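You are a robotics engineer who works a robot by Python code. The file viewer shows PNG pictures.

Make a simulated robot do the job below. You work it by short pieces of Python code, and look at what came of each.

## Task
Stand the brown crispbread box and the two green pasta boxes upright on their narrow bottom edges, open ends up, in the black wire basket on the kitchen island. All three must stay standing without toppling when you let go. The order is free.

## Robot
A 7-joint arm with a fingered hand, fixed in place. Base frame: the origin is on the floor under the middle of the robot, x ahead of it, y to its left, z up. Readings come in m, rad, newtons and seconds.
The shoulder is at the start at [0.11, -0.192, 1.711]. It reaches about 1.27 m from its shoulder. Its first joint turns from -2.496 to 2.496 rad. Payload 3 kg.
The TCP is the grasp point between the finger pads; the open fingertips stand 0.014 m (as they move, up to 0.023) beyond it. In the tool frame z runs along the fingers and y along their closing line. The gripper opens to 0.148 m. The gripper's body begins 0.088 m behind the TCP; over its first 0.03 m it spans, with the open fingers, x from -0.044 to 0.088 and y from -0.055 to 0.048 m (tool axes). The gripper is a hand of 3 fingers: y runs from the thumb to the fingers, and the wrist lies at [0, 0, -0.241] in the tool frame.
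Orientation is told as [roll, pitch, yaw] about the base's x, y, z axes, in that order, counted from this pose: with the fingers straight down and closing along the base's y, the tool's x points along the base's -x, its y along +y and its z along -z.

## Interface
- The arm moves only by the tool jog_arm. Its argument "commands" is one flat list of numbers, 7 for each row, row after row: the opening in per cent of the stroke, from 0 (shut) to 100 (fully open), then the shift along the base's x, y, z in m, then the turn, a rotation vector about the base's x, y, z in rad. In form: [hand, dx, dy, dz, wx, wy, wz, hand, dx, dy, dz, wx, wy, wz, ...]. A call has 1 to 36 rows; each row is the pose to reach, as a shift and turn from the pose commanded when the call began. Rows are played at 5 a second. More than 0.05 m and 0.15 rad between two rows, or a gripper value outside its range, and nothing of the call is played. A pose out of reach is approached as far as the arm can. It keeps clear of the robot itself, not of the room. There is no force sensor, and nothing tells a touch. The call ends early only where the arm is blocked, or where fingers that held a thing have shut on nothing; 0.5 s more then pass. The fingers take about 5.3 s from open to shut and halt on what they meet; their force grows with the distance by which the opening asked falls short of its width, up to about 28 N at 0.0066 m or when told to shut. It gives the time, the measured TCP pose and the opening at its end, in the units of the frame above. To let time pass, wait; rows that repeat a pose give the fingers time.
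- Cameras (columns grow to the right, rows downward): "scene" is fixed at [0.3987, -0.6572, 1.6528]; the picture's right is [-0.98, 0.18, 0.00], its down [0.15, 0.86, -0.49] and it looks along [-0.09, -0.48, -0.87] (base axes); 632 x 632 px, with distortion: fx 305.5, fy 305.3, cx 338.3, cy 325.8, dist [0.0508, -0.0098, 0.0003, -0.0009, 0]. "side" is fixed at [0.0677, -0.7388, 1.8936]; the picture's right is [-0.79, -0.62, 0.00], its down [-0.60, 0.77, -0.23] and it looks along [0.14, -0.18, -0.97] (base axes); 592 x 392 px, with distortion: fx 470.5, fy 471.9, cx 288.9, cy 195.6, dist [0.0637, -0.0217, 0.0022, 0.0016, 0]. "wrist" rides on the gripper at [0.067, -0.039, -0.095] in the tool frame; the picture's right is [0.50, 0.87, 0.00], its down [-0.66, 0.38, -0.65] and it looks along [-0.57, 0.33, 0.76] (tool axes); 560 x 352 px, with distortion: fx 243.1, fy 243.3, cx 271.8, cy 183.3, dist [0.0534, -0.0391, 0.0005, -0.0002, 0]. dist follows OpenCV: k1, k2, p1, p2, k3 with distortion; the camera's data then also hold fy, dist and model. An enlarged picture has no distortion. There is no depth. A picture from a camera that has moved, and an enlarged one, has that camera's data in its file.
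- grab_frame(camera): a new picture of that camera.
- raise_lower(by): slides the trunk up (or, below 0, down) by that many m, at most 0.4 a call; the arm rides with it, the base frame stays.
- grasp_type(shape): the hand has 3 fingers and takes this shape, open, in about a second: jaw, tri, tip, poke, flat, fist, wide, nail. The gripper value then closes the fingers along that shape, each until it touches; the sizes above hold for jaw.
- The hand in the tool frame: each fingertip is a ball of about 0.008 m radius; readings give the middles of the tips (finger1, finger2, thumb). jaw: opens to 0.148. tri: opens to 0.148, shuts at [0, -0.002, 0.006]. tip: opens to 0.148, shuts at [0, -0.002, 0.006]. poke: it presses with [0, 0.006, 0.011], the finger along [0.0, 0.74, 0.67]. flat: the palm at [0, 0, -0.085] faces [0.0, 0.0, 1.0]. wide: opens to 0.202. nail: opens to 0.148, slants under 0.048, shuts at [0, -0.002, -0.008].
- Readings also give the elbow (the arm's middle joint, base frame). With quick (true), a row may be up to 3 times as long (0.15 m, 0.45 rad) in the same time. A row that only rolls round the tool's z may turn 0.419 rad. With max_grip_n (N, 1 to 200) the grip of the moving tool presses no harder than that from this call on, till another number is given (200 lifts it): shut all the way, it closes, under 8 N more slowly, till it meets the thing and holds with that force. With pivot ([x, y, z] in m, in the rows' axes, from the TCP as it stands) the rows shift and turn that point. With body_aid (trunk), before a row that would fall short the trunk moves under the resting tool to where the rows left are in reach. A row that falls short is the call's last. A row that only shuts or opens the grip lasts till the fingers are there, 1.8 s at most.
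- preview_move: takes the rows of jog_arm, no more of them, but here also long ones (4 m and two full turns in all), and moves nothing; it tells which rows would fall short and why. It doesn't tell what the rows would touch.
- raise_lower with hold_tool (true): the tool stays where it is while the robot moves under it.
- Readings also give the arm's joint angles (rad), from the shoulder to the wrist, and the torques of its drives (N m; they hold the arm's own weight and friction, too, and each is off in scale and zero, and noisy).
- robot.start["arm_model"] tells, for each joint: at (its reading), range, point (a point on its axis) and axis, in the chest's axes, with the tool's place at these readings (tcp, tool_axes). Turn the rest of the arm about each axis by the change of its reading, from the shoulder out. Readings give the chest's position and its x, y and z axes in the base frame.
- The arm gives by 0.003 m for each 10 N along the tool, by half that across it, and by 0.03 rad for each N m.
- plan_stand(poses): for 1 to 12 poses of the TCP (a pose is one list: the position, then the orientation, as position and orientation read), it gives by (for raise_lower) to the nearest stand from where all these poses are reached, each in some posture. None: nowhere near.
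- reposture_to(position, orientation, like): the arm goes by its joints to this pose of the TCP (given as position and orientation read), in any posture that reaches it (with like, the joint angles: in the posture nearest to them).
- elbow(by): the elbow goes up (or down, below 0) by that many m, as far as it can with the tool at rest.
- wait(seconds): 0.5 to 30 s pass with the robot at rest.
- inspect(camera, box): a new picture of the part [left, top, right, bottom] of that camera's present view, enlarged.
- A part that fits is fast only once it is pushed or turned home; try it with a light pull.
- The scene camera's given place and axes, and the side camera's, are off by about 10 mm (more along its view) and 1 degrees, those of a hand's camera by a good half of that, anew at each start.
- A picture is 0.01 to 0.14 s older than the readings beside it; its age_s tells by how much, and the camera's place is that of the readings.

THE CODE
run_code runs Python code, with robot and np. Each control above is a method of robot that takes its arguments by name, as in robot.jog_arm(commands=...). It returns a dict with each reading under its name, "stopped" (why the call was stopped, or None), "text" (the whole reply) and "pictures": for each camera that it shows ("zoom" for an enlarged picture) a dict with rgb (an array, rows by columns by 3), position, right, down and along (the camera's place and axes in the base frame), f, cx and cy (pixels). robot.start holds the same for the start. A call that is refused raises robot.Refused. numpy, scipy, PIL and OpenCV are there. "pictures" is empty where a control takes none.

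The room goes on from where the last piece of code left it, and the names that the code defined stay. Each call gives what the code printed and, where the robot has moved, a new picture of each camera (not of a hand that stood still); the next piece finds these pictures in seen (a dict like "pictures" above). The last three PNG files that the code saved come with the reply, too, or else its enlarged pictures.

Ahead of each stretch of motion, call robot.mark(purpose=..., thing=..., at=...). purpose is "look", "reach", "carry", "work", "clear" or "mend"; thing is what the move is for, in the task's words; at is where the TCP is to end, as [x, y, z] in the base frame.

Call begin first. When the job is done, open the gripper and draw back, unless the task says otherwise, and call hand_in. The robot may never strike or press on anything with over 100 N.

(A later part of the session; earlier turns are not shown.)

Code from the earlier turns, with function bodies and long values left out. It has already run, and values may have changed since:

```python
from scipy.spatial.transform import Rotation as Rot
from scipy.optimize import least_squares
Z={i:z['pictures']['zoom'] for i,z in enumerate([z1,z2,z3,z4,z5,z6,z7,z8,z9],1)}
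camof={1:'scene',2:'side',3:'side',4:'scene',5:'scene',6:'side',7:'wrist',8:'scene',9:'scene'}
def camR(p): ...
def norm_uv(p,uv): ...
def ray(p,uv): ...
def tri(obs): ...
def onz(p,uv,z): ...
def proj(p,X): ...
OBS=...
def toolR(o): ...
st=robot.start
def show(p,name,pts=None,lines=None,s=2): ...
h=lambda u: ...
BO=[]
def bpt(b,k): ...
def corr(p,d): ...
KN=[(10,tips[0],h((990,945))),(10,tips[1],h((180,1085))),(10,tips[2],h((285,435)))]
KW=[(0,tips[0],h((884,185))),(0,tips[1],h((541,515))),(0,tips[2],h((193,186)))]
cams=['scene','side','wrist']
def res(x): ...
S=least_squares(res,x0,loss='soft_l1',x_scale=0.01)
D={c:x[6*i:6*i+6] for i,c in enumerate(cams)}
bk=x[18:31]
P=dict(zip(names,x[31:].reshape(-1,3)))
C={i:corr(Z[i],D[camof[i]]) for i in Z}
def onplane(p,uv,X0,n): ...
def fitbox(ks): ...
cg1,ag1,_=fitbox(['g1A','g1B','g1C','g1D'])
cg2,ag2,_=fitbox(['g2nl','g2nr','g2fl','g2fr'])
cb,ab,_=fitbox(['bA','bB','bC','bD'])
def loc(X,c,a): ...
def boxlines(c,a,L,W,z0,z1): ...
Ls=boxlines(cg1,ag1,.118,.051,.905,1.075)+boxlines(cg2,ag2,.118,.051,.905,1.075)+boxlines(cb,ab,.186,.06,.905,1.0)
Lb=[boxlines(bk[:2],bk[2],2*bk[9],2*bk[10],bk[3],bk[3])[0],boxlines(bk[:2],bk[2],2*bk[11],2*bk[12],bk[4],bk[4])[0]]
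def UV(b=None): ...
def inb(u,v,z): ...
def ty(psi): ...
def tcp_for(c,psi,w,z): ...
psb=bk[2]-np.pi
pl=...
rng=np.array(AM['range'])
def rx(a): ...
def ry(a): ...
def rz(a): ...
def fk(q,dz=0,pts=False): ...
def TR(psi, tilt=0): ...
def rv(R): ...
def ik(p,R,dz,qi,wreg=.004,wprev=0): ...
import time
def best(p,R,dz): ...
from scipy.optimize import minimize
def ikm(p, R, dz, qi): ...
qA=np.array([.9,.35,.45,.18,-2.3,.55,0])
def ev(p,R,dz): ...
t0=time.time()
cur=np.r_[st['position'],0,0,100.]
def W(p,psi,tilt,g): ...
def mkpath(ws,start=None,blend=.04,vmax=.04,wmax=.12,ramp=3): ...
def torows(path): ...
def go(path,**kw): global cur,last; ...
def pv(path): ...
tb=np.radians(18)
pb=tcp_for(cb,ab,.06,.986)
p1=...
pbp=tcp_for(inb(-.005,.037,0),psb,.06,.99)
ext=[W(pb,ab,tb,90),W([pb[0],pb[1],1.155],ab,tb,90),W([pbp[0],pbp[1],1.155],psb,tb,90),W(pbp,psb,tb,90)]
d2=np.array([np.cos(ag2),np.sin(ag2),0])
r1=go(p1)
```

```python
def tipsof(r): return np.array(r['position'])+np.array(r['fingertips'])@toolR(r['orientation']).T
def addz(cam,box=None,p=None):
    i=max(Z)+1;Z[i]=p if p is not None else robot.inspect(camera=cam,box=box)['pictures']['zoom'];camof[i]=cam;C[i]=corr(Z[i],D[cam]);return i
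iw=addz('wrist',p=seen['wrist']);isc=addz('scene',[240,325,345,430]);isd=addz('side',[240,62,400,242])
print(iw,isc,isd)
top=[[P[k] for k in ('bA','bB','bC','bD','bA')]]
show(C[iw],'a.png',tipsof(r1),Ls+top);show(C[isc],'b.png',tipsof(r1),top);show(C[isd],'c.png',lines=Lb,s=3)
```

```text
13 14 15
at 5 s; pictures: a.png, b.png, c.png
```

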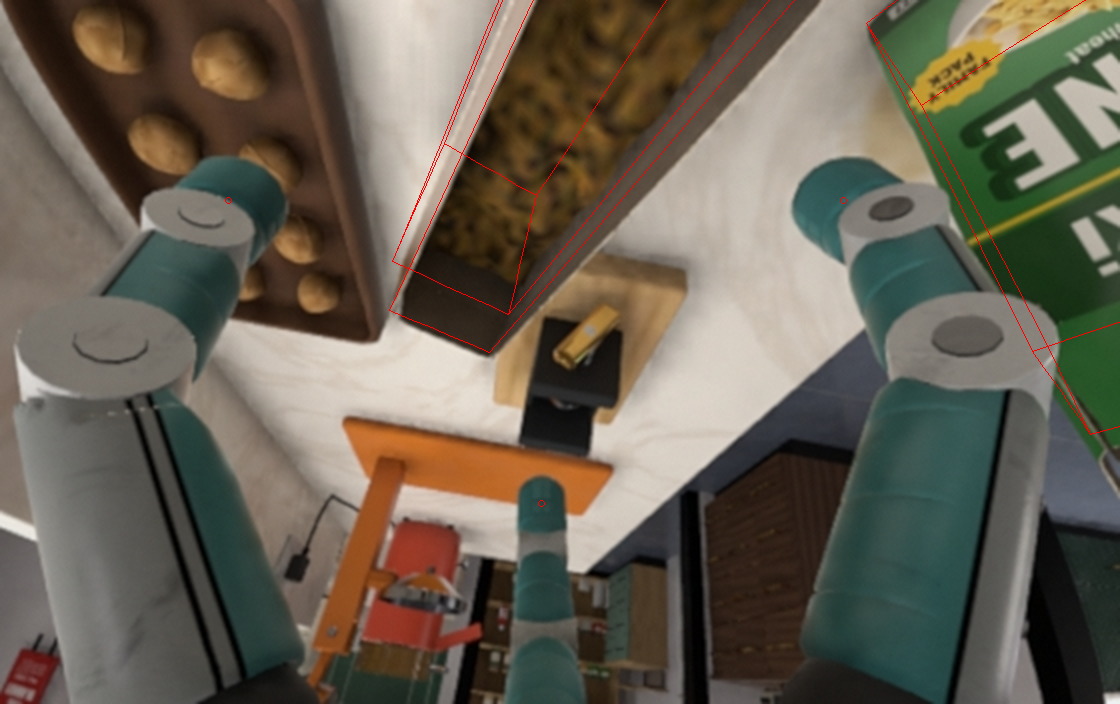

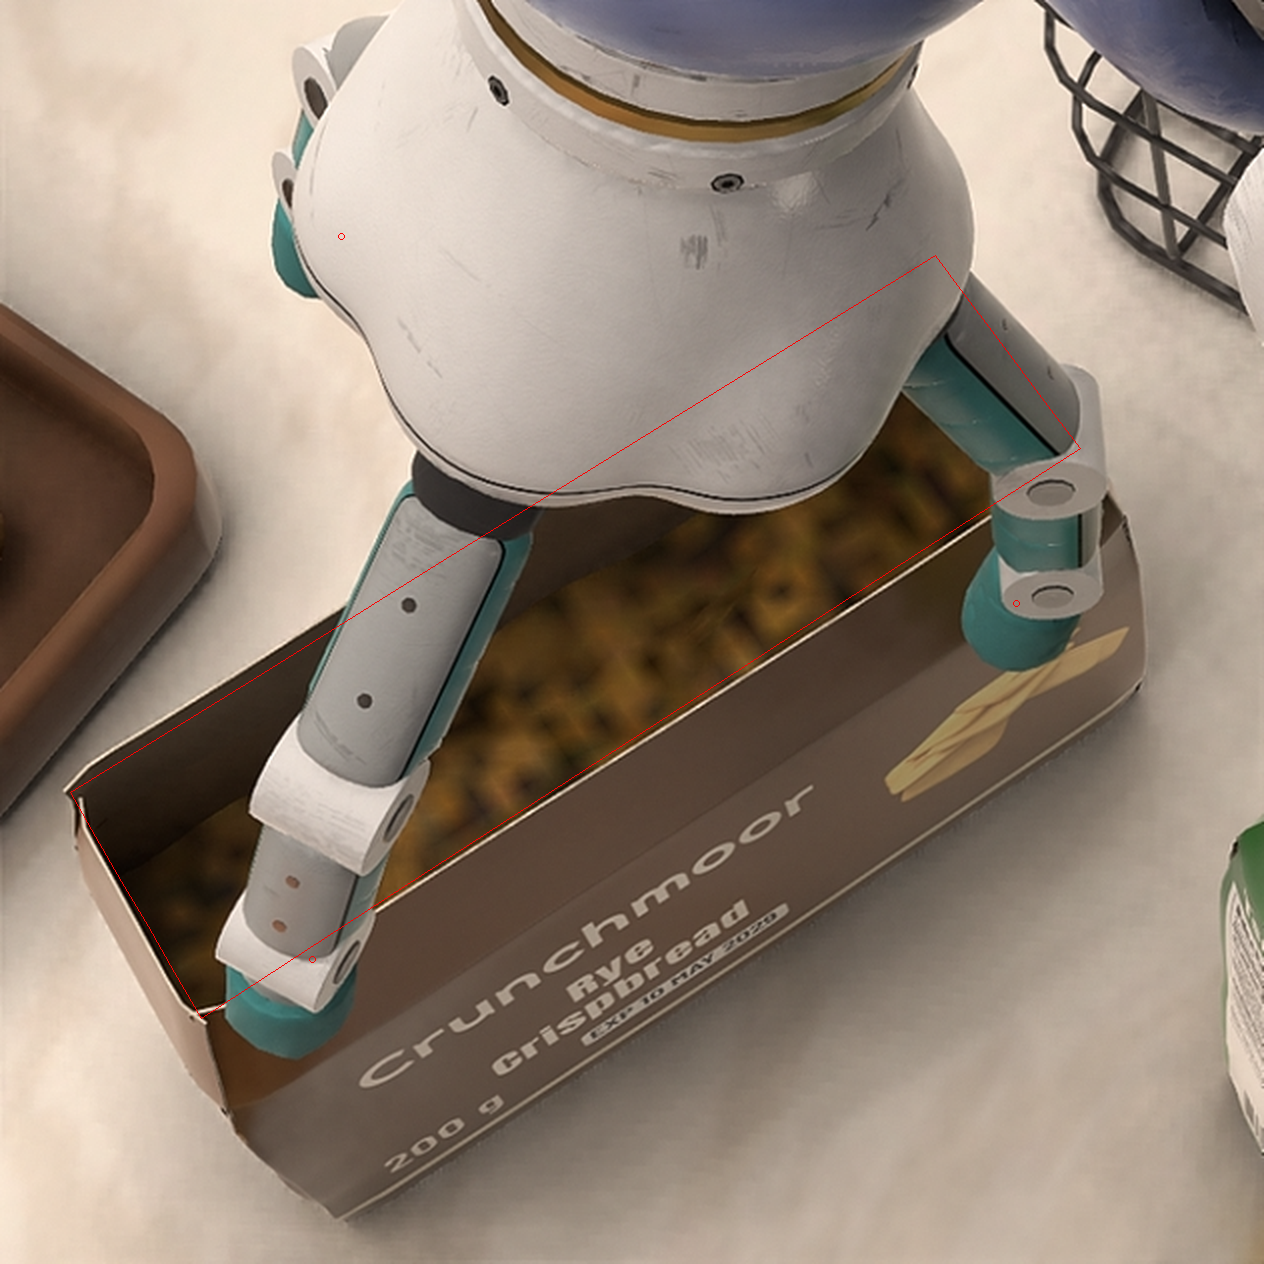

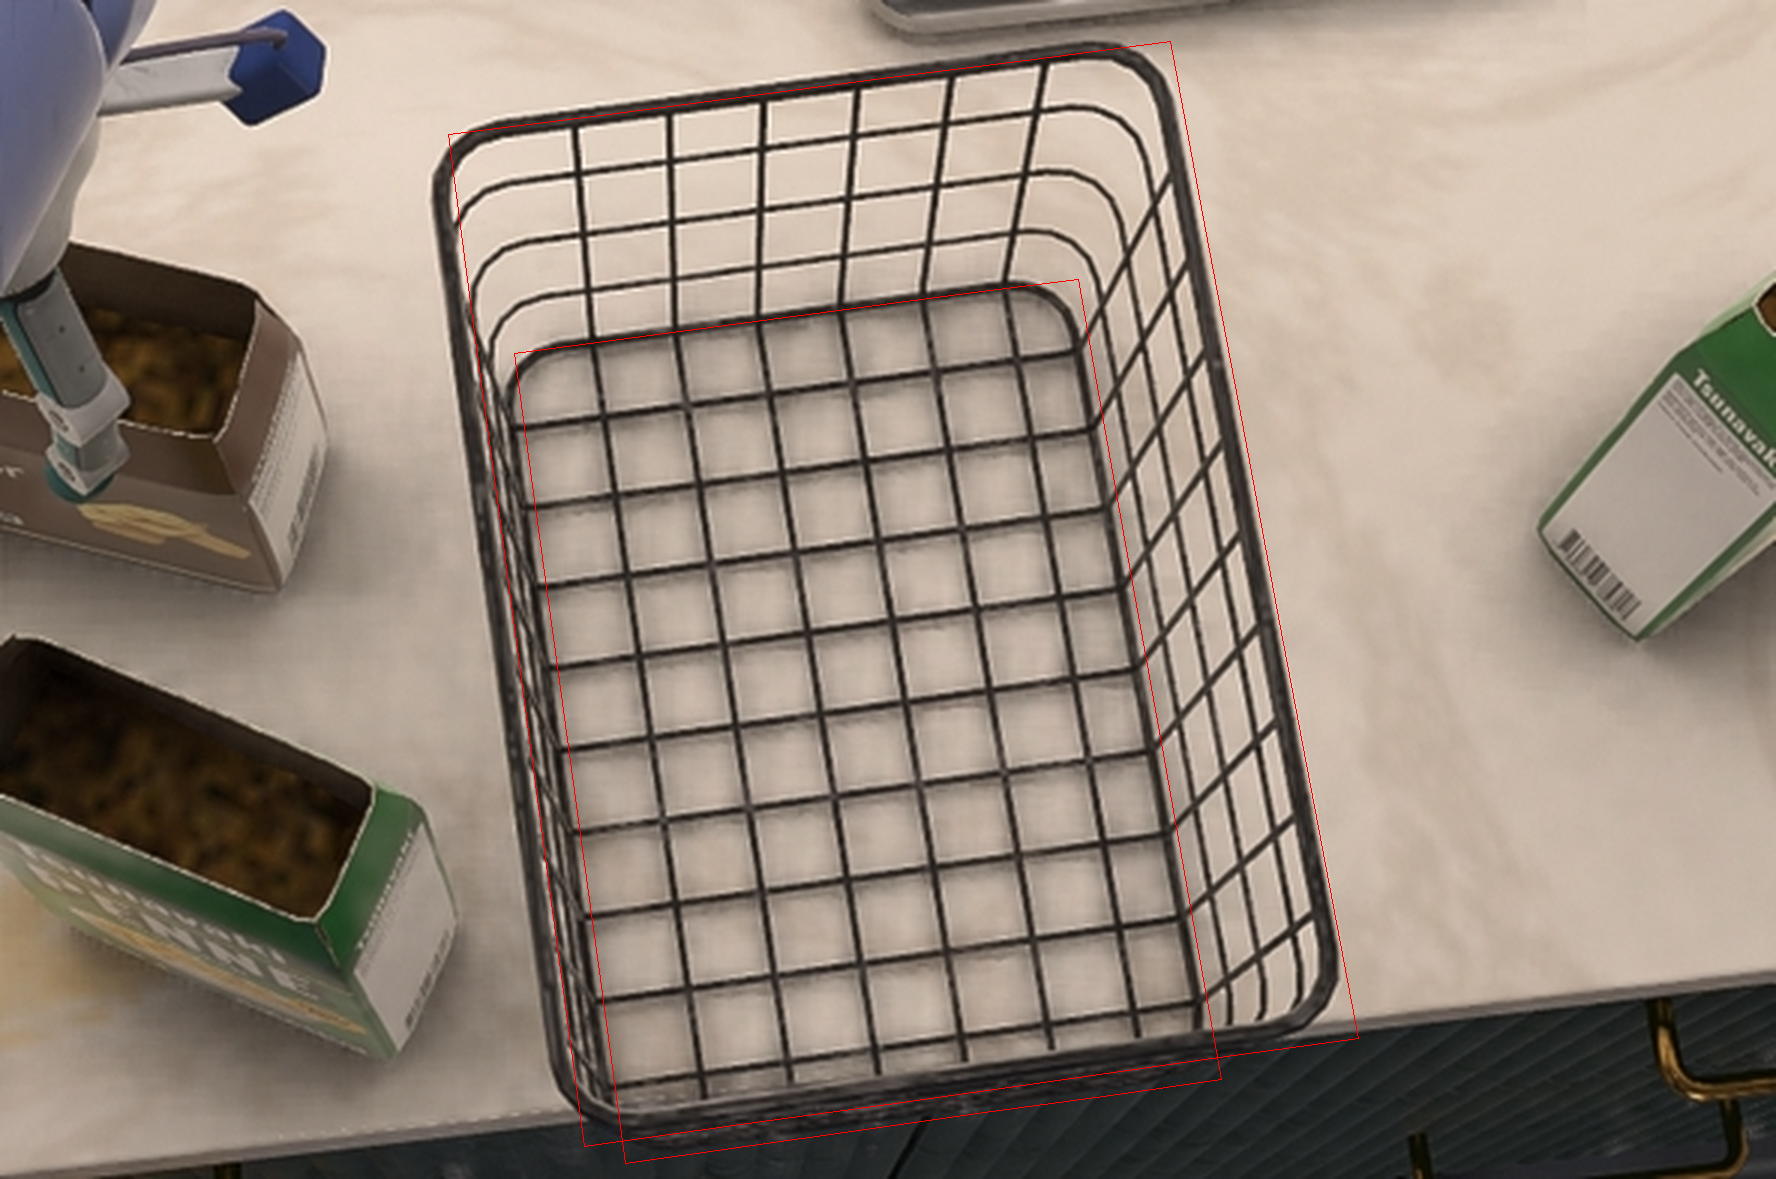

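```python
h3=lambda u:((u[0]+.5)/3-.5,(u[1]+.5)/3-.5)
for k,u in {('g',0,0):(1016,360),('g',0,5):(602,415),('g',7,0):(1121,925),('g',7,5):(688,986),('g',4,0):(1074,675),('g',4,5):(651,734),('g',8,0):(1136,1011),('rb',0):(1079,351),('rb',4):(1138,666),('rb',7):(1184,915),('rb',8):(1200,1001),('lb',0):(513,428),('lb',4):(558,748),('lb',7):(594,1001),('rt',0):(1178,165),('rt',8):(1319,910),('rt',4):(1247,524)}.items(): BO.append((15,k,h3(u)))
OBS['bA'].append((13,h((401,318))));OBS['bB'].append((13,h((492,357))))
OBS['g1Ab']=[(13,h((866,22)))]
KN+=[(14,tipsof(r1)[0],h((1015,612))),(14,tipsof(r1)[1],h((298,990)))]
OBS.pop('g1Ab');OBS.pop('g1Cb')
def bpt(b,k):
    cx,cy,yaw,zb,zt,du,dv,dut,dvt,Lb,Wb,Lt,Wt,ou,ov=b
    t=k[0]
    if t=='ft': p=(-Lt,(k[1]-2.5)*dvt+ov,zt)
    if t=='fb': p=(-Lb,(k[1]-2.5)*dv+ov,zb)
    if t=='rb': p=((k[1]-4)*du+ou,-Wb,zb)
    if t=='lb': p=((k[1]-4)*du+ou,Wb,zb)
    if t=='rt': p=((k[1]-4)*dut+ou,-Wt,zt)
    if t=='lt': p=((k[1]-4)*dut+ou,Wt,zt)
    if t=='g': p=((k[1]-4)*du+ou,(k[2]-2.5)*dv+ov,zb)
    if t=='nt': p=(Lt,k[1],zt)
    if t=='nb': p=(Lb,k[1],zb)
    U=np.array([np.cos(yaw),np.sin(yaw)]);V=np.array([U[1],-U[0]])
    return np.r_[np.array([cx,cy])+U*p[0]+V*p[1],p[2]]
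LO=[(15,('nt',-.1),('nt',.1),h3((1260,1033))),(15,('nt',-.1),('nt',.1),h3((650,1117))),(5,('nt',-.1),('nt',.1),h((1183,565))),(5,('nt',-.1),('nt',.1),h((968,1015))),(15,('lt',0),('lt',8),h3((443,220))),(15,('lt',0),('lt',8),h3((555,1040)))]
def bundle():
    global D,bk,P,C,cg1,ag1,cg2,ag2,cb,ab,psb,Ls,Lb,S
    names=list(OBS)
    def res(x):
        D={c:x[6*i:6*i+6] for i,c in enumerate(cams)};b=x[18:33];P=dict(zip(names,x[33:].reshape(-1,3)))
        C={i:corr(Z[i],D[camof[i]]) for i in Z};r=[]
        for c in cams:
            s=0.6 if c=='wrist' else 1
            r+=list(D[c]/(s*np.array([.006,.006,.01,.01,.01,.01])))
        for i,k,u in BO: r+=list((proj(C[i],bpt(b,k))[0]-u)/1.0)
        for i,k1,k2,u in LO:
            a,c=proj(C[i],np.array([bpt(b,k1),bpt(b,k2)]));d=(c-a)/np.linalg.norm(c-a);e=u-a;r.append(d[0]*e[1]-d[1]*e[0])
        for n in names:
            for i,u in OBS[n]: r+=list((proj(C[i],P[n])[0]-u)/(Z[i]['f']/700+.7))
        for i,X,u in KN: r+=list((proj(C[i],X)[0]-u)/5)
        for i,X,u in KW: r+=list((proj(C[i],X)[0]-u)/4)
        for g in (['g1A','g1B','g1C','g1D'],['g2nl','g2nr','g2fl','g2fr'],['bA','bB','bC','bD'],['bCb','g2nlb','g2nrb']):
            zz=np.array([P[n][2] for n in g]); r+=list((zz-zz.mean())/.002)
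        r.append((zz.mean()+.002-b[3])/.002)
        return np.array(r)
    x0=np.r_[np.concatenate([D[c] for c in cams]),np.r_[bk,0,0][:15],np.concatenate([P[n] if n in P else tri([(C[i],u) for i,u in OBS[n]])[0] for n in names])]
    S=least_squares(res,x0,loss='soft_l1',x_scale=0.01);x=S.x
    D={c:x[6*i:6*i+6] for i,c in enumerate(cams)};bk=x[18:33];P=dict(zip(names,x[33:].reshape(-1,3)));C={i:corr(Z[i],D[camof[i]]) for i in Z}
    cg1,ag1,_=fitbox(['g1A','g1B','g1C','g1D']);cg2,ag2,_=fitbox(['g2nl','g2nr','g2fl','g2fr']);cb,ab,_=fitbox(['bA','bB','bC','bD']);psb=bk[2]-np.pi
    z0=bk[3]-.002
    Ls=boxlines(cg1,ag1,.118,.051,z0,z0+.17)+boxlines(cg2,ag2,.118,.051,z0,z0+.17)+boxlines(cb,ab,.186,.06,z0,z0+.1)
    Lb=[boxlines(bk[:2],bk[2],2*bk[9],2*bk[10],bk[3],bk[3])[0],boxlines(bk[:2],bk[2],2*bk[11],2*bk[12],bk[4],bk[4])[0]]
    print(S.cost,len(S.fun),np.abs(S.fun).max(),D,'\n',bk,'\n',cg1,np.degrees(ag1),cg2,np.degrees(ag2),cb,np.degrees(ab))
bundle()
top=[[P[k] for k in ('bA','bB','bC','bD','bA')]]
show(C[iw],'a.png',tipsof(r1),Ls+top);show(C[5],'b.png',lines=Lb);show(C[isd],'c.png',np.r_[tipsof(r1),[C[iw]['position']]],lines=Lb,s=2)
```

```text
62.12454001540087 334 3.008192053370351 {'scene': array([ 0.0064,  0.0029,  0.0163, -0.0062, -0.0012,  0.0181]), 'side': array([ 0.002 ,  0.0023,  0.0023, -0.0143,  0.0009, -0.0032]), 'wrist': array([-0.0037,  0.0007, -0.0043, -0.0002,  0.0148,  0.002 ])} 
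 [ 0.1915 -0.9867  2.3836  0.9153  1.0565  0.028   0.028   0.0281  0.0278
  0.1349  0.0954  0.1465  0.1065  0.0033 -0.0045] 
 [ 0.2963 -0.8104  1.101 ] 15.208419017533979 [ 0.0113 -1.2255  1.105 ] 76.57931907612974 [ 0.4562 -0.89    1.0368] 23.995901365053545
at 5 s; pictures: a.png, b.png, c.png
```

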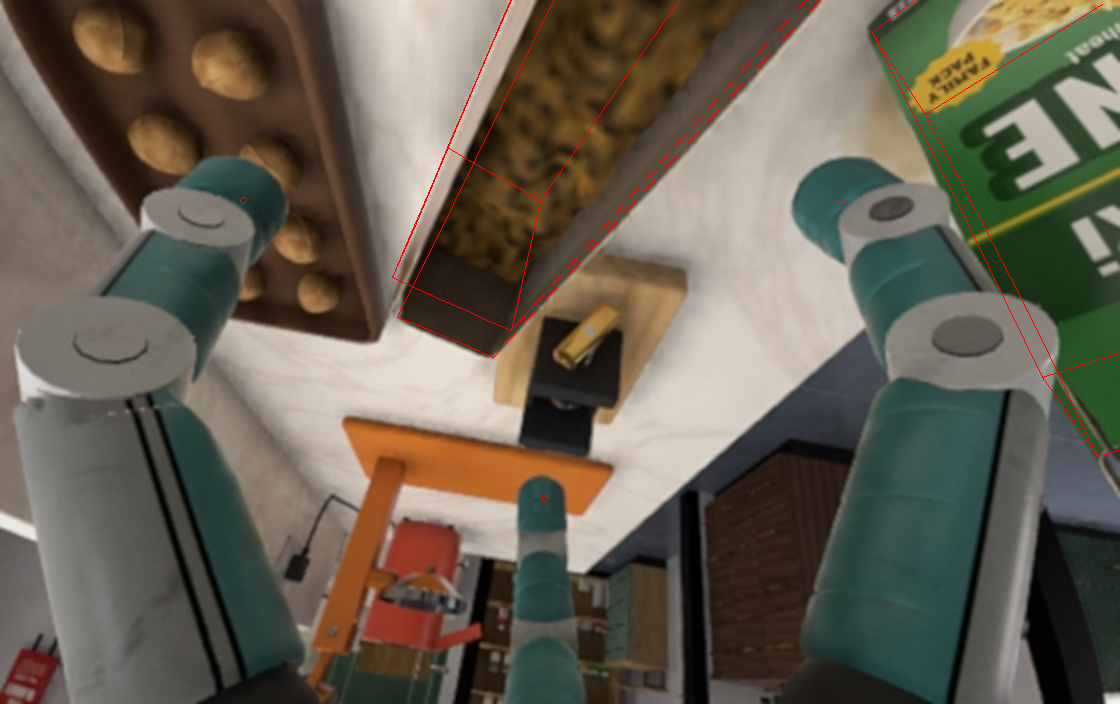

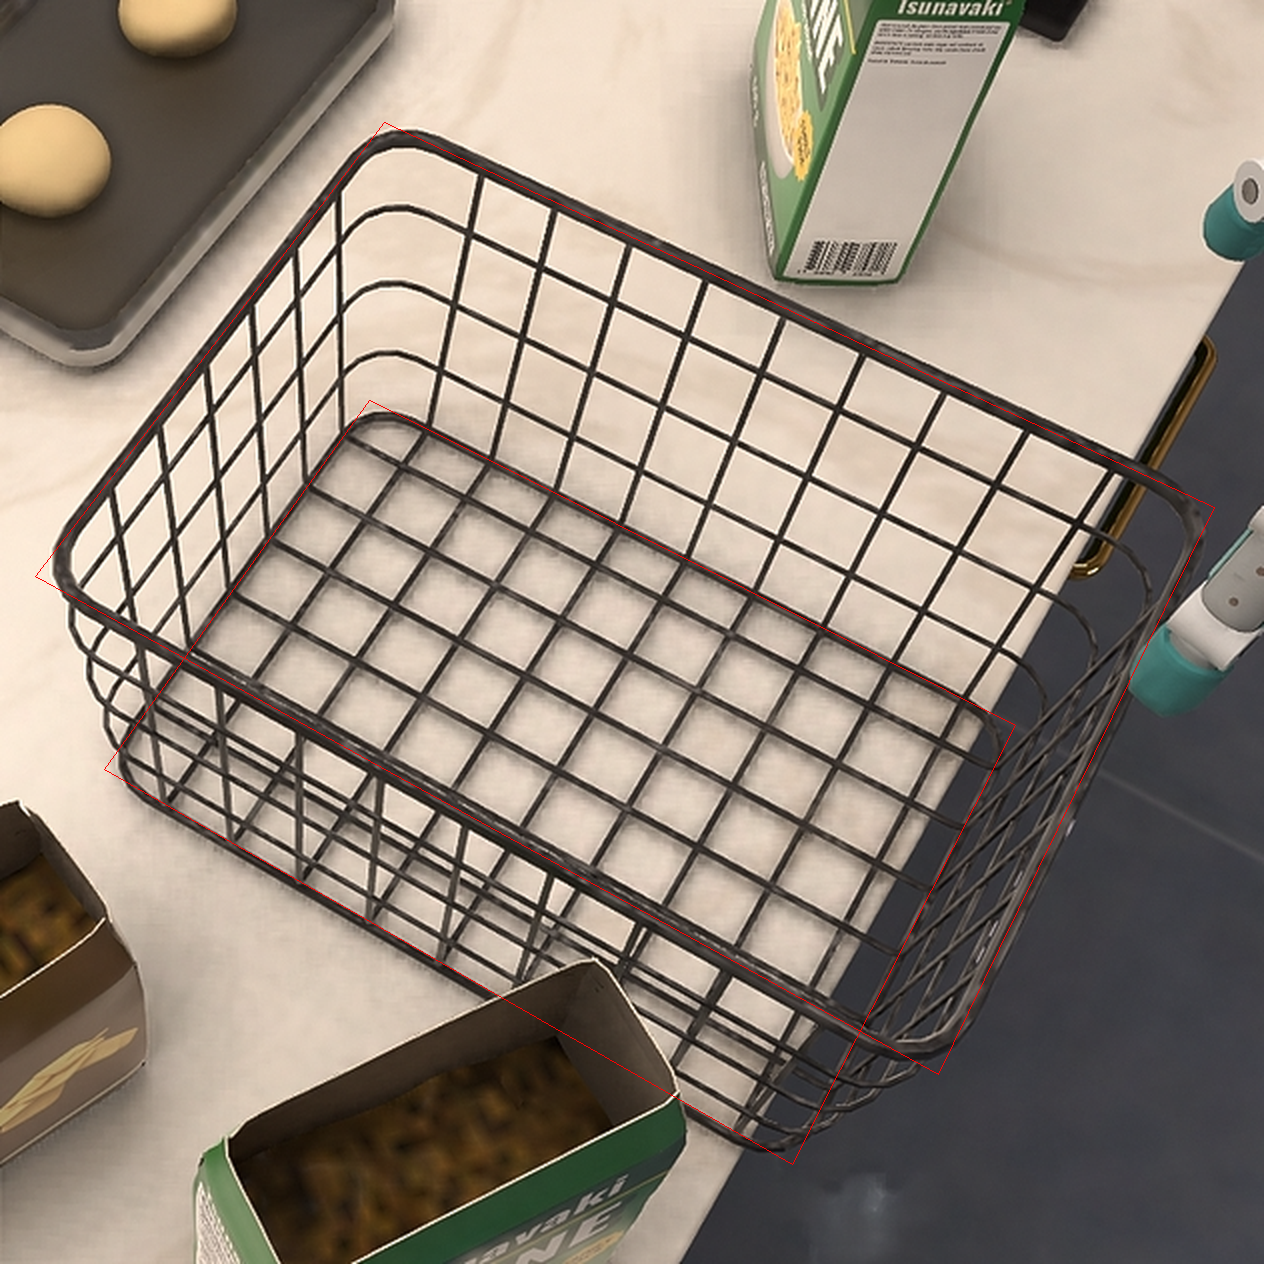

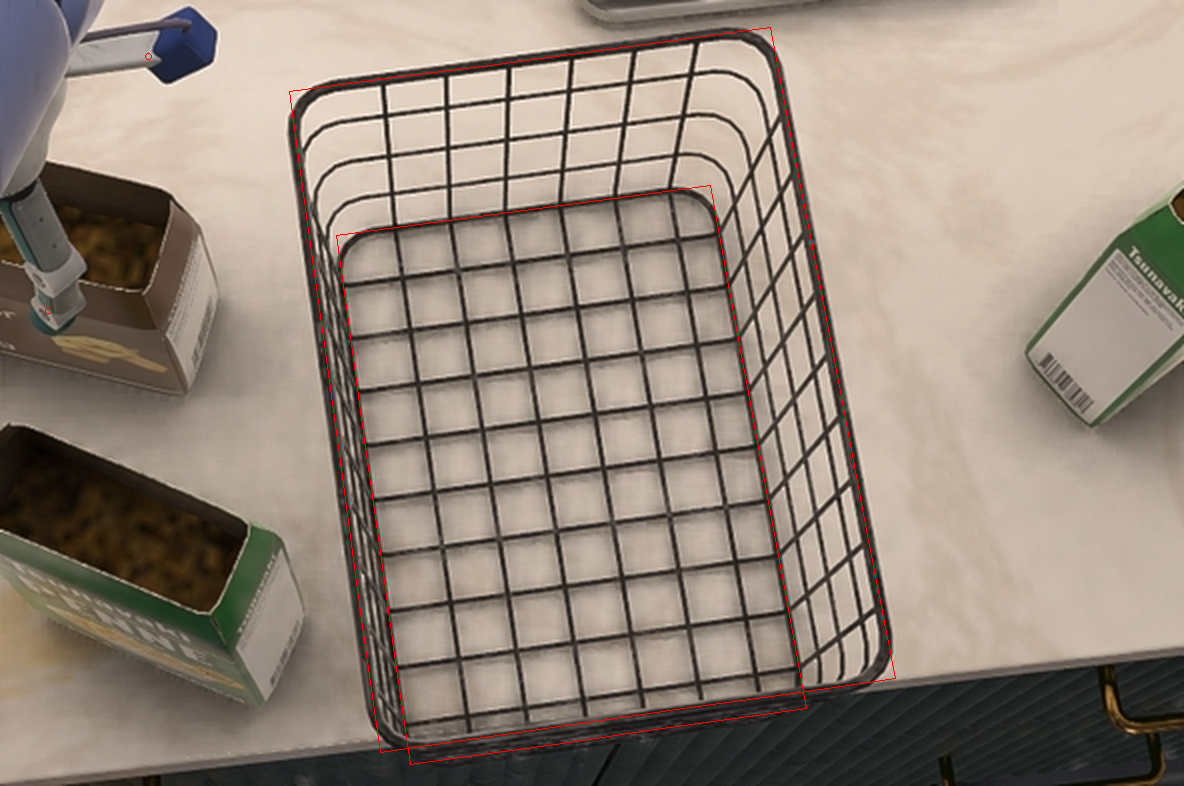

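```python
T=np.array(r1['position']);Rt=toolR(r1['orientation']);nrm=Rt@np.array([.5,.866,0])
for u in [(188,44),(216,42),(160,45)]: print((onplane(C[isd],h(u),T,nrm)-T)@Rt)
def handsph(g):
    r=(g/100*.148+.016)/2;k1=.058+(r-.045)*.25;k2=r+(.082-r)*.27-.003;o=[]
    for a in (30,150,270):
        d=np.array([np.cos(np.radians(a)),np.sin(np.radians(a)),0]);ez=np.array([0,0,1.])
        K=[d*r+ez*.006,d*k2-ez*.015,d*k1-ez*.045,d*.04-ez*.092]
        for (A,B),(ra,rb) in zip(zip(K[:-1],K[1:]),[(.009,.011),(.011,.012),(.012,.011)]):
            o+=[np.r_[A+(B-A)*t,ra+(rb-ra)*t,a] for t in np.linspace(0,1,5)]
        o.append(np.r_[d*.035-ez*.103,.016,1])
    o+=[[0,0,-.125,.04,1],[0,0,-.17,.04,1],[0,0,-.21,.05,1],[0,0,-.241,.06,1],[.078,-.045,-.11,.019,2],[.055,-.032,-.12,.012,2]]
    return np.array(o)
def dbasket(X):
    U,V=UV();d=X-np.r_[bk[:2],0];u=d@U;v=d@V;f=np.clip((X[:,2]-bk[3])/(bk[4]-bk[3]),0,1);rc=.022
    a=np.abs(u)-(bk[9]+f*(bk[11]-bk[9])-rc);b=np.abs(v)-(bk[10]+f*(bk[12]-bk[10])-rc)
    s=np.hypot(np.maximum(a,0),np.maximum(b,0))+np.minimum(np.maximum(a,b),0)-rc
    return np.hypot(s,np.maximum(X[:,2]-bk[4],0))-.003
def dbox(X,c,a,L,Wd,zt):
    d=X[:,:2]-c[:2];u=d@[np.cos(a),np.sin(a)];v=d@[-np.sin(a),np.cos(a)];sh=np.clip((X[:,2]-(zt-.026))/.026,0,1)*.005
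    q=np.c_[np.abs(u)-L/2+sh,np.abs(v)-Wd/2+sh,X[:,2]-zt];return np.linalg.norm(np.maximum(q,0),axis=1)+np.minimum(q.max(1),0)
def clear(path,obs):
    out={}
    for n,w in enumerate(path):
        H=handsph(w[5]);X=w[:3]+H[:,:3]@TR(w[3],w[4]).T
        for k,o in [('basket',None)]+list(obs.items()):
            d=(dbasket(X) if o is None else dbox(X,*o))-H[:,3];i=d.argmin()
            if k not in out or d[i]<out[k][0]: out[k]=(round(float(d[i]),4),'row',n,'part',int(H[i,4]),round(float(H[i,2]),3))
    print(out)
obs={'g1':(cg1,ag1,.117,.051,1.104),'g2':(cg2,ag2,.117,.051,1.105),'b':(cb,ab,.184,.06,1.037)}
tb=np.radians(16)
pb=tcp_for(cb,ab,.06,.988)
p2=mkpath([W(pb,ab,tb,86)],vmax=.025);clear(p2,obs);pv(p2)
pbp=tcp_for(inb(-.003,.038,0),psb,.06,.992)
p3=mkpath([W([pb[0],pb[1],1.165],ab,tb,58),W([pbp[0],pbp[1],1.165],psb,tb,58),W(pbp,psb,tb,68)],start=W(pb,ab,tb,58),blend=.03);clear(p3,obs)
pv(np.r_[p2,p3])
```

```text
[ 0.0796 -0.046  -0.1124]
[ 0.0895 -0.0517 -0.1106]
[ 0.0697 -0.0403 -0.1152]
{'basket': (0.0173, 'row', 6, 'part', 2, -0.11), 'g1': (0.0441, 'row', 0, 'part', 30, -0.015), 'g2': (0.3678, 'row', 5, 'part', 2, -0.11), 'b': (0.003, 'row', 6, 'part', 30, -0.069)}
7 every row is in reach
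fingertips at the last pose, as now bent (base frame): [[0.382, -0.869, 0.966], [0.494, -0.818, 1.001], [0.483, -0.946, 0.984]]
{'basket': (0.0059, 'row', 20, 'part', 30, -0.015), 'g1': (0.0439, 'row', 20, 'part', 30, -0.037), 'g2': (0.2135, 'row', 20, 'part', 270, -0.015), 'b': (-0.0009, 'row', 0, 'part', 30, 0.006)}
28 every row is in reach
fingertips at the last pose, as now bent (base frame): [[0.211, -0.883, 0.97], [0.3, -0.968, 1.005], [0.178, -1.007, 0.988]]
at 5 s; pictures: scene, wrist, side
```

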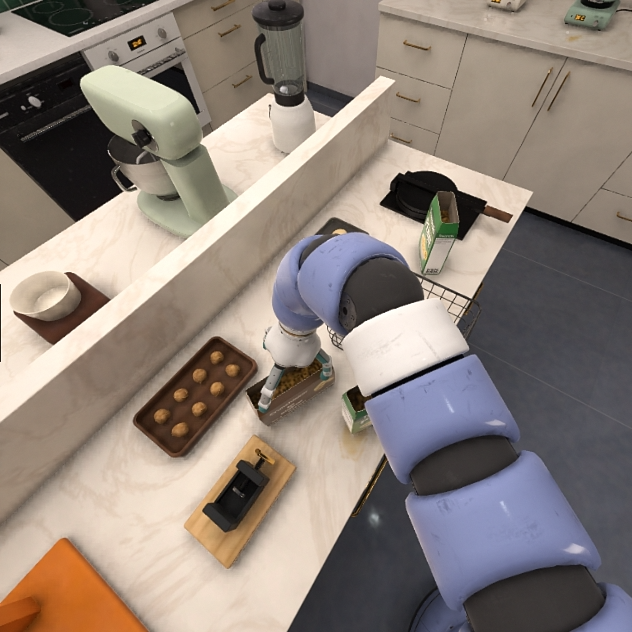

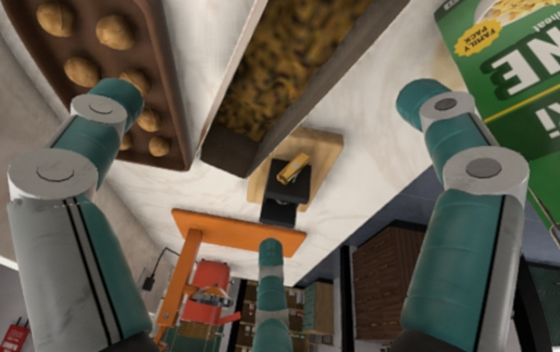

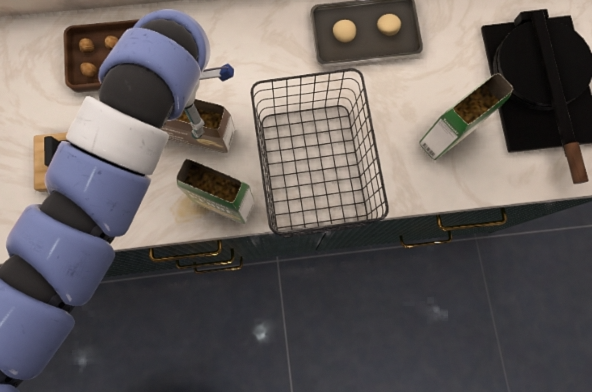

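```python
pb=tcp_for(cb,ab,.06,.991)
robot.mark(purpose='reach',thing='brown crispbread box',at=[float(v) for v in pb])
p2=mkpath([W(pb,ab,tb,84)],vmax=.025)
r2=go(np.r_[p2,[W(pb,ab,tb,0)]],max_grip_n=14)
```

```text
clock: 9.1
position: [0.4517, -0.8792, 0.9911]
orientation: [0.0, -0.275, 0.42]
gripper_width: 0.0725
shape: jaw
fingertips: [[0.0318, 0.0226, 0.0046], [-0.0328, 0.0231, 0.0047], [0.0, -0.0478, 0.0058]]
joint angles: [0.761, 0.372, 0.309, 0.079, -2.616, 0.52, -0.204]
joint torques: [-0.48, 22.8, 4.05, 6.49, 0.85, -0.2, 0.31]
elbow: [0.3033, -0.6626, 1.3459]
joints allow a turn about the tool's z of: [3.316, -2.793]
trunk travel left (down, up): [-0.828, 0.062]
chest position: [0.0014, -0.0062, 1.6248]
chest axes: [[1.0, 0.0, -0.001], [0.0, 1.0, 0.0032], [0.001, -0.0032, 1.0]]
stopped None err [ 0.0006 -0.0007  0.0001] [-0.0017  0.0039  0.0012]
at 9 s; pictures: scene, wrist, side
```

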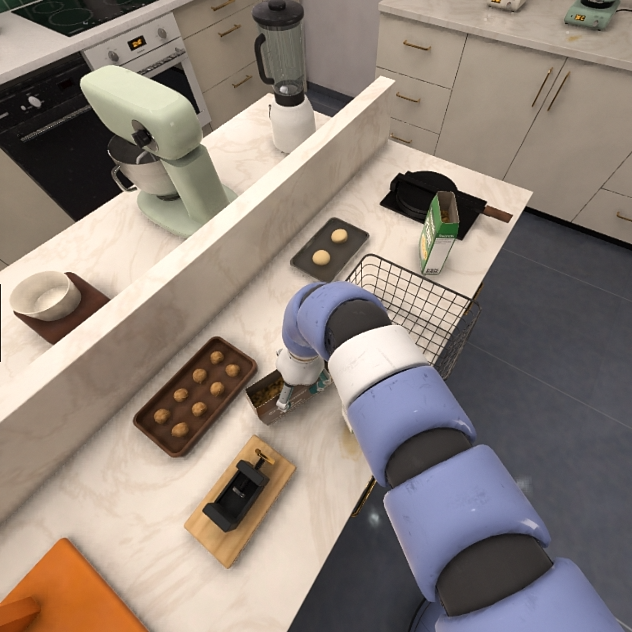

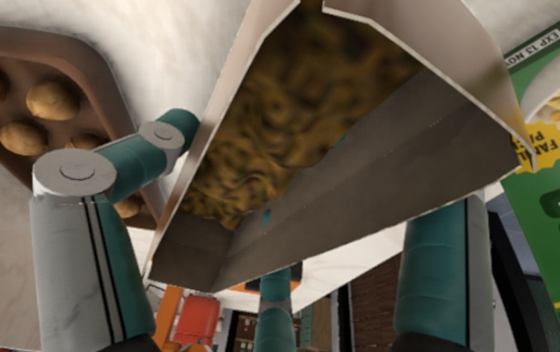

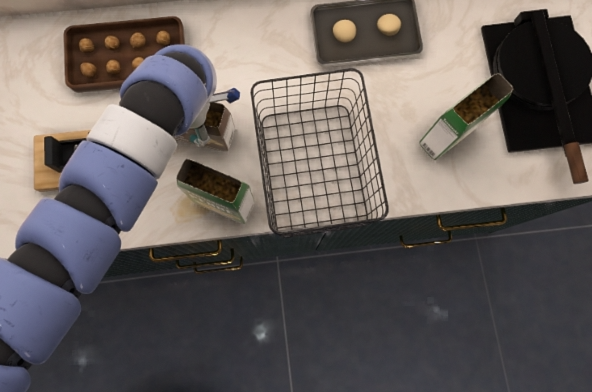

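```python
wb0=seen['wrist']
i=addz('scene',[240,325,345,430]);show(C[i],'a.png',tipsof(r2),top)
i=addz('wrist',p=seen['wrist']);show(C[i],'b.png',tipsof(r2),top)
def boxclear(path,w0,c,a,L,Wd,z0,z1,obs):
    U=np.array([np.cos(a),np.sin(a),0]);V=np.array([-np.sin(a),np.cos(a),0])
    X=np.array([np.r_[c[:2],z]+U*u+V*v for u in np.linspace(-L/2,L/2,13) for v in np.linspace(-Wd/2,Wd/2,5) for z in np.linspace(z0,z1,6)])
    Xl=(X-w0[:3])@TR(w0[3],w0[4]);out={}
    pp=np.concatenate([np.linspace(a,b,4) for a,b in zip(path[:-1],path[1:])])
    for n,w in enumerate(pp):
        Y=w[:3]+Xl@TR(w[3],w[4]).T
        for k,o in [('basket',None)]+list(obs.items()):
            d=(dbasket(Y) if o is None else dbox(Y,*o)).min()
            if k not in out or d<out[k][0]: out[k]=(round(float(d),4),n/4)
    print('box',out)
pbp=tcp_for(inb(-.003,.039,0),psb,.06,.995)
p3=mkpath([W([pb[0],pb[1],1.175],ab,tb,0),W([pbp[0],pbp[1],1.175],psb,tb,0),W([pbp[0],pbp[1],1.10],psb,tb,0)],blend=[.04,.05],vmax=.035,wmax=.11)
boxclear(p3,cur,cb,ab,.184,.06,.912,1.03,{k:obs[k] for k in ('g1','g2')});pv(p3)
```

```text
box {'basket': (0.0287, 15.5), 'g1': (0.0351, 11.25), 'g2': (0.243, 18.75)}
20 every row is in reach
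fingertips at the last pose, as now bent (base frame): [[0.224, -0.914, 1.088], [0.269, -0.957, 1.105], [0.198, -0.987, 1.095]]
at 9 s; pictures: scene, wrist, side, a.png, b.png
```

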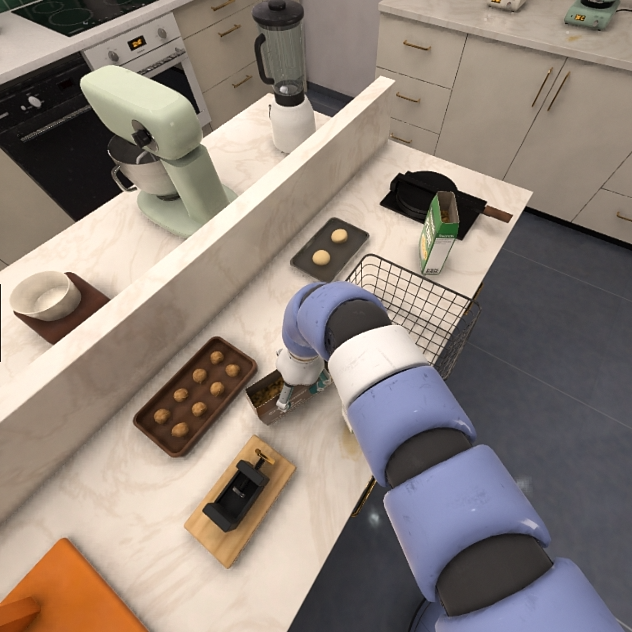

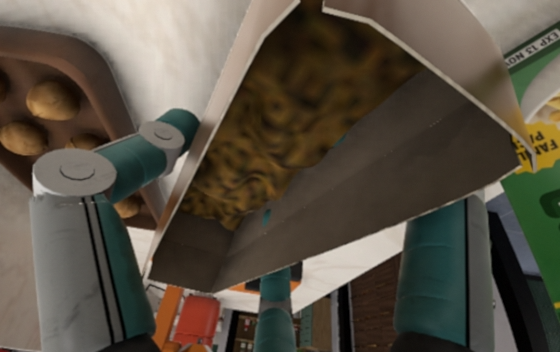

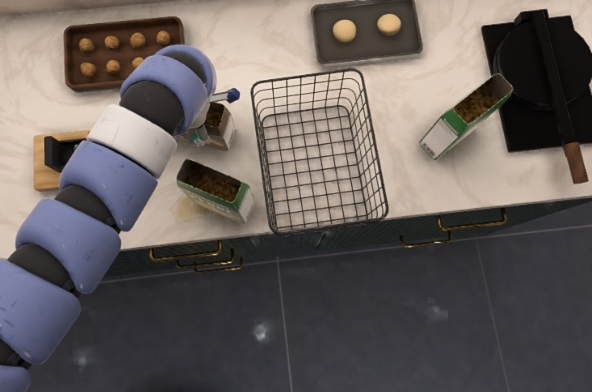

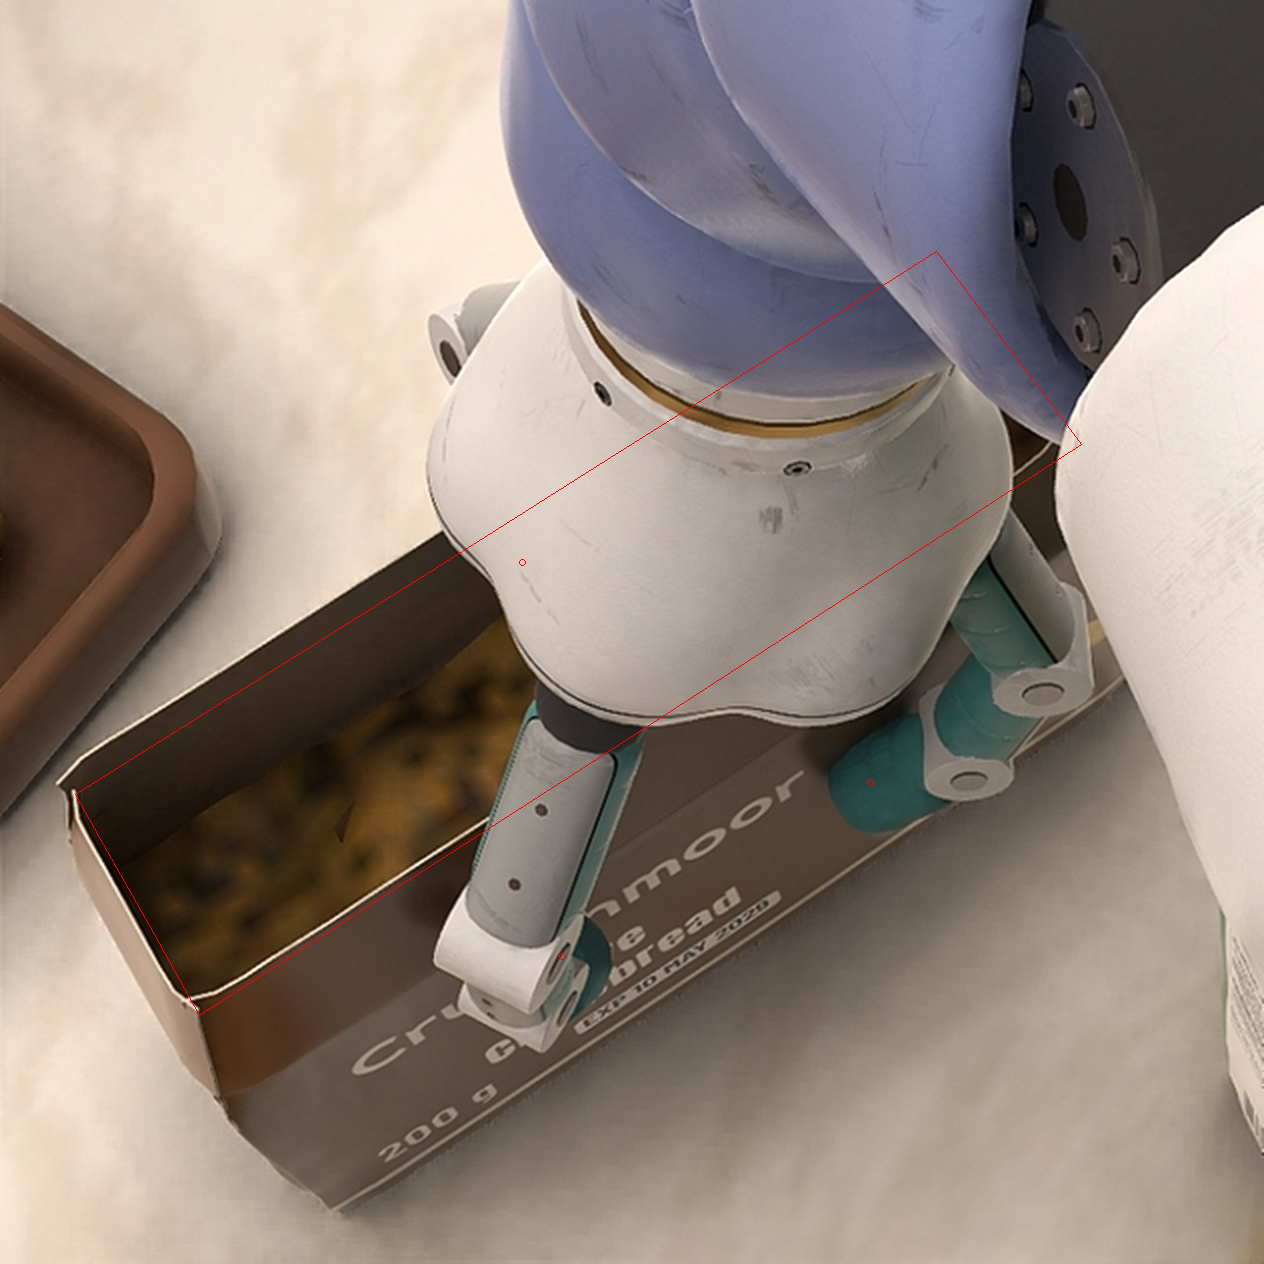

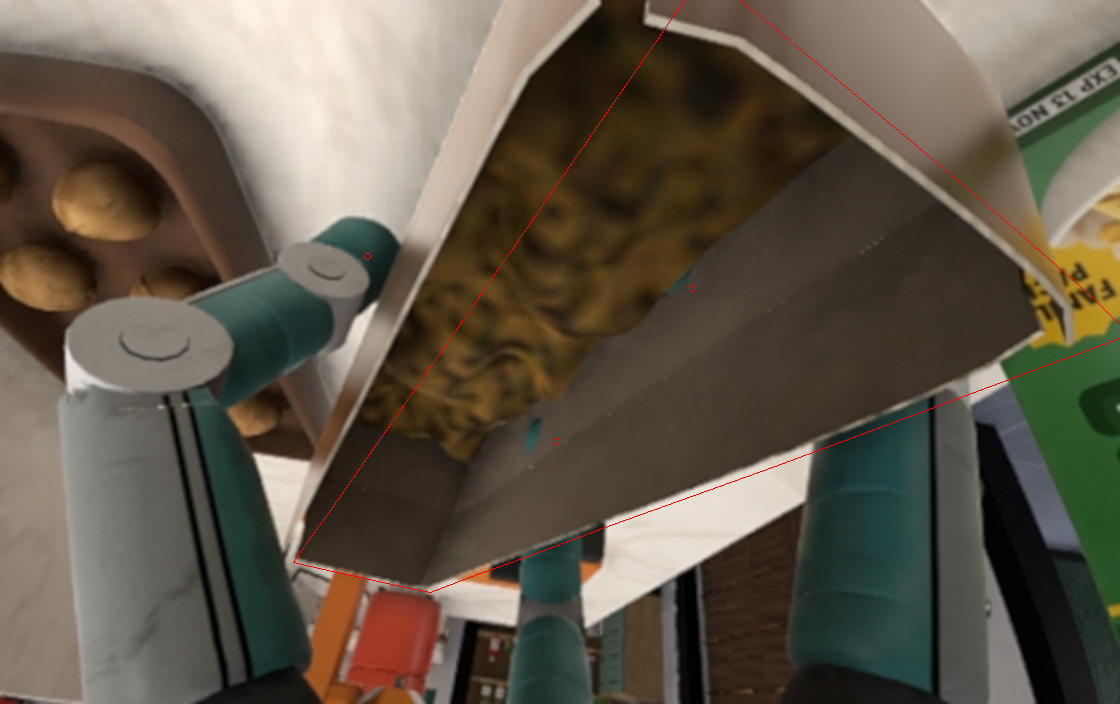

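```python
for rr,ii,us in [(r2,i,[(154,342),(326,266)]),(r1,iw,[(110,343),(201,215)]),(st,0,[(147,340),(173,202)])]:
    T=np.array(rr['position']);Rt=toolR(rr['orientation'])
    print(rr['fingertips'][2],[(onplane(Z[ii],h(u),T+Rt@[.009,0,0],Rt[:,0])-T)@Rt for u in us])
pbp=tcp_for(inb(-.003,.036,0),psb,.06,.995)
p3=mkpath([W([pb[0],pb[1],1.175],ab,tb,0),W([pbp[0],pbp[1],1.175],psb,tb,0),W([pbp[0],pbp[1],1.09],psb,tb,0)],blend=[.04,.05],vmax=.035,wmax=.11)
robot.mark(purpose='carry',thing='brown crispbread box',at=[float(v) for v in pbp])
r3=go(p3)
```

```text
[0.0, -0.0478, 0.0058] [array([ 0.009 , -0.0607, -0.0438]), array([ 0.009 , -0.0493, -0.0141])]
[-0.0005, -0.0744, 0.0063] [array([ 0.009 , -0.0645, -0.0462]), array([ 0.009 , -0.0693, -0.0151])]
[-0.0001, -0.0823, 0.0056] [array([ 0.009 , -0.0633, -0.0444]), array([ 0.009 , -0.0754, -0.0148])]
clock: 13.3
position: [0.2262, -0.9534, 1.1147]
orientation: [0.003, -0.277, -0.758]
gripper_width: 0.0358
shape: jaw
fingertips: [[0.0209, 0.012, 0.0057], [-0.0227, 0.0127, 0.0051], [0.0003, -0.0275, 0.0063]]
joint angles: [0.864, 0.264, 0.529, 0.25, -2.231, 0.588, 0.972]
joint torques: [0.32, 17.32, 8.15, 4.03, 0.61, 0.38, 0.13]
elbow: [0.114, -0.6396, 1.3544]
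joints allow a turn about the tool's z of: [2.094, -4.014]
trunk travel left (down, up): [-0.828, 0.062]
chest position: [0.0008, -0.0049, 1.6252]
chest axes: [[1.0, -0.0002, -0.0003], [0.0002, 1.0, 0.0032], [0.0003, -0.0032, 1.0]]
stopped in row 19: the held thing left the tool; the commanded pose is now the measured one
stopped stopped in row 19: the held thing left the tool; the commanded pose is now the measured one err [-0.001   0.      0.0247] [ 0.0036 -0.0003  0.0008]
at 14 s; pictures: scene, wrist, side
```

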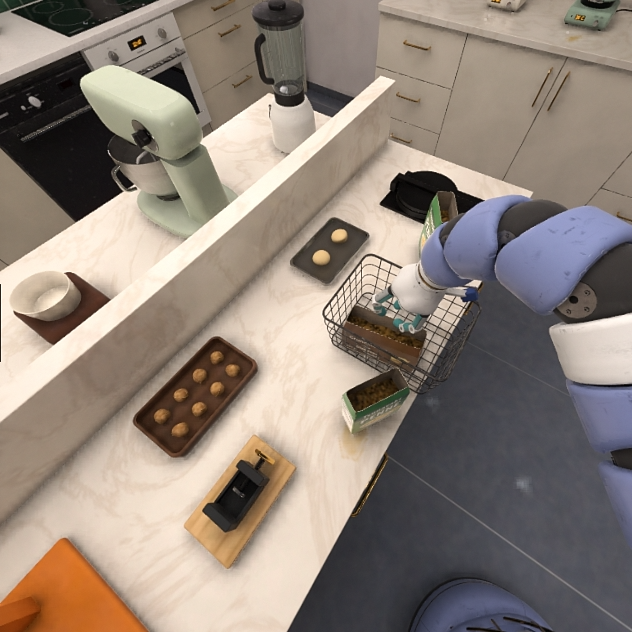

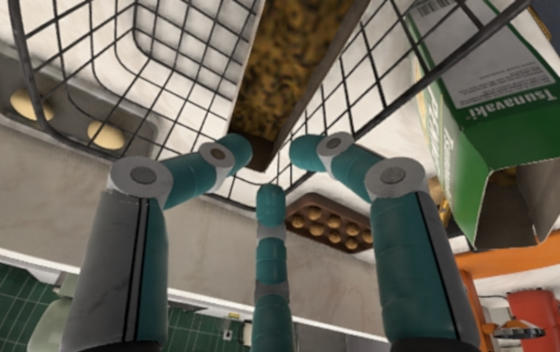

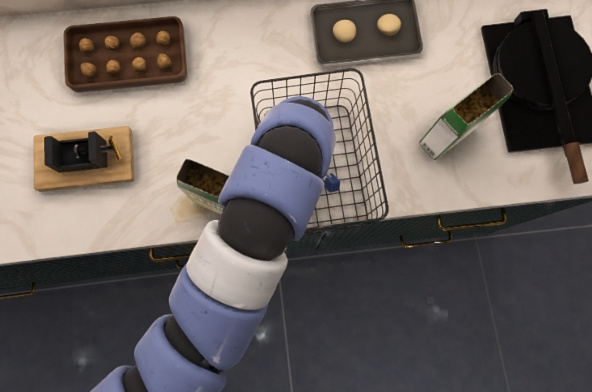

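```python
cur=W(r3['position'],psb,tb,0)
ia=addz('scene',[315,260,480,410]);show(C[ia],'a.png',None,Lb+Ls[:12])
ib=addz('wrist',p=seen['wrist']);show(C[ib],'b.png',None,Lb+Ls[:12]+boxlines(inb(-.003,.036,0),psb,.174,.046,1.04,1.04))
ic=addz('scene',[335,290,435,380]);show(C[ic],'c.png');print(ia,ib,ic)
```

```text
18 19 20
at 14 s; pictures: a.png, b.png, c.png
```

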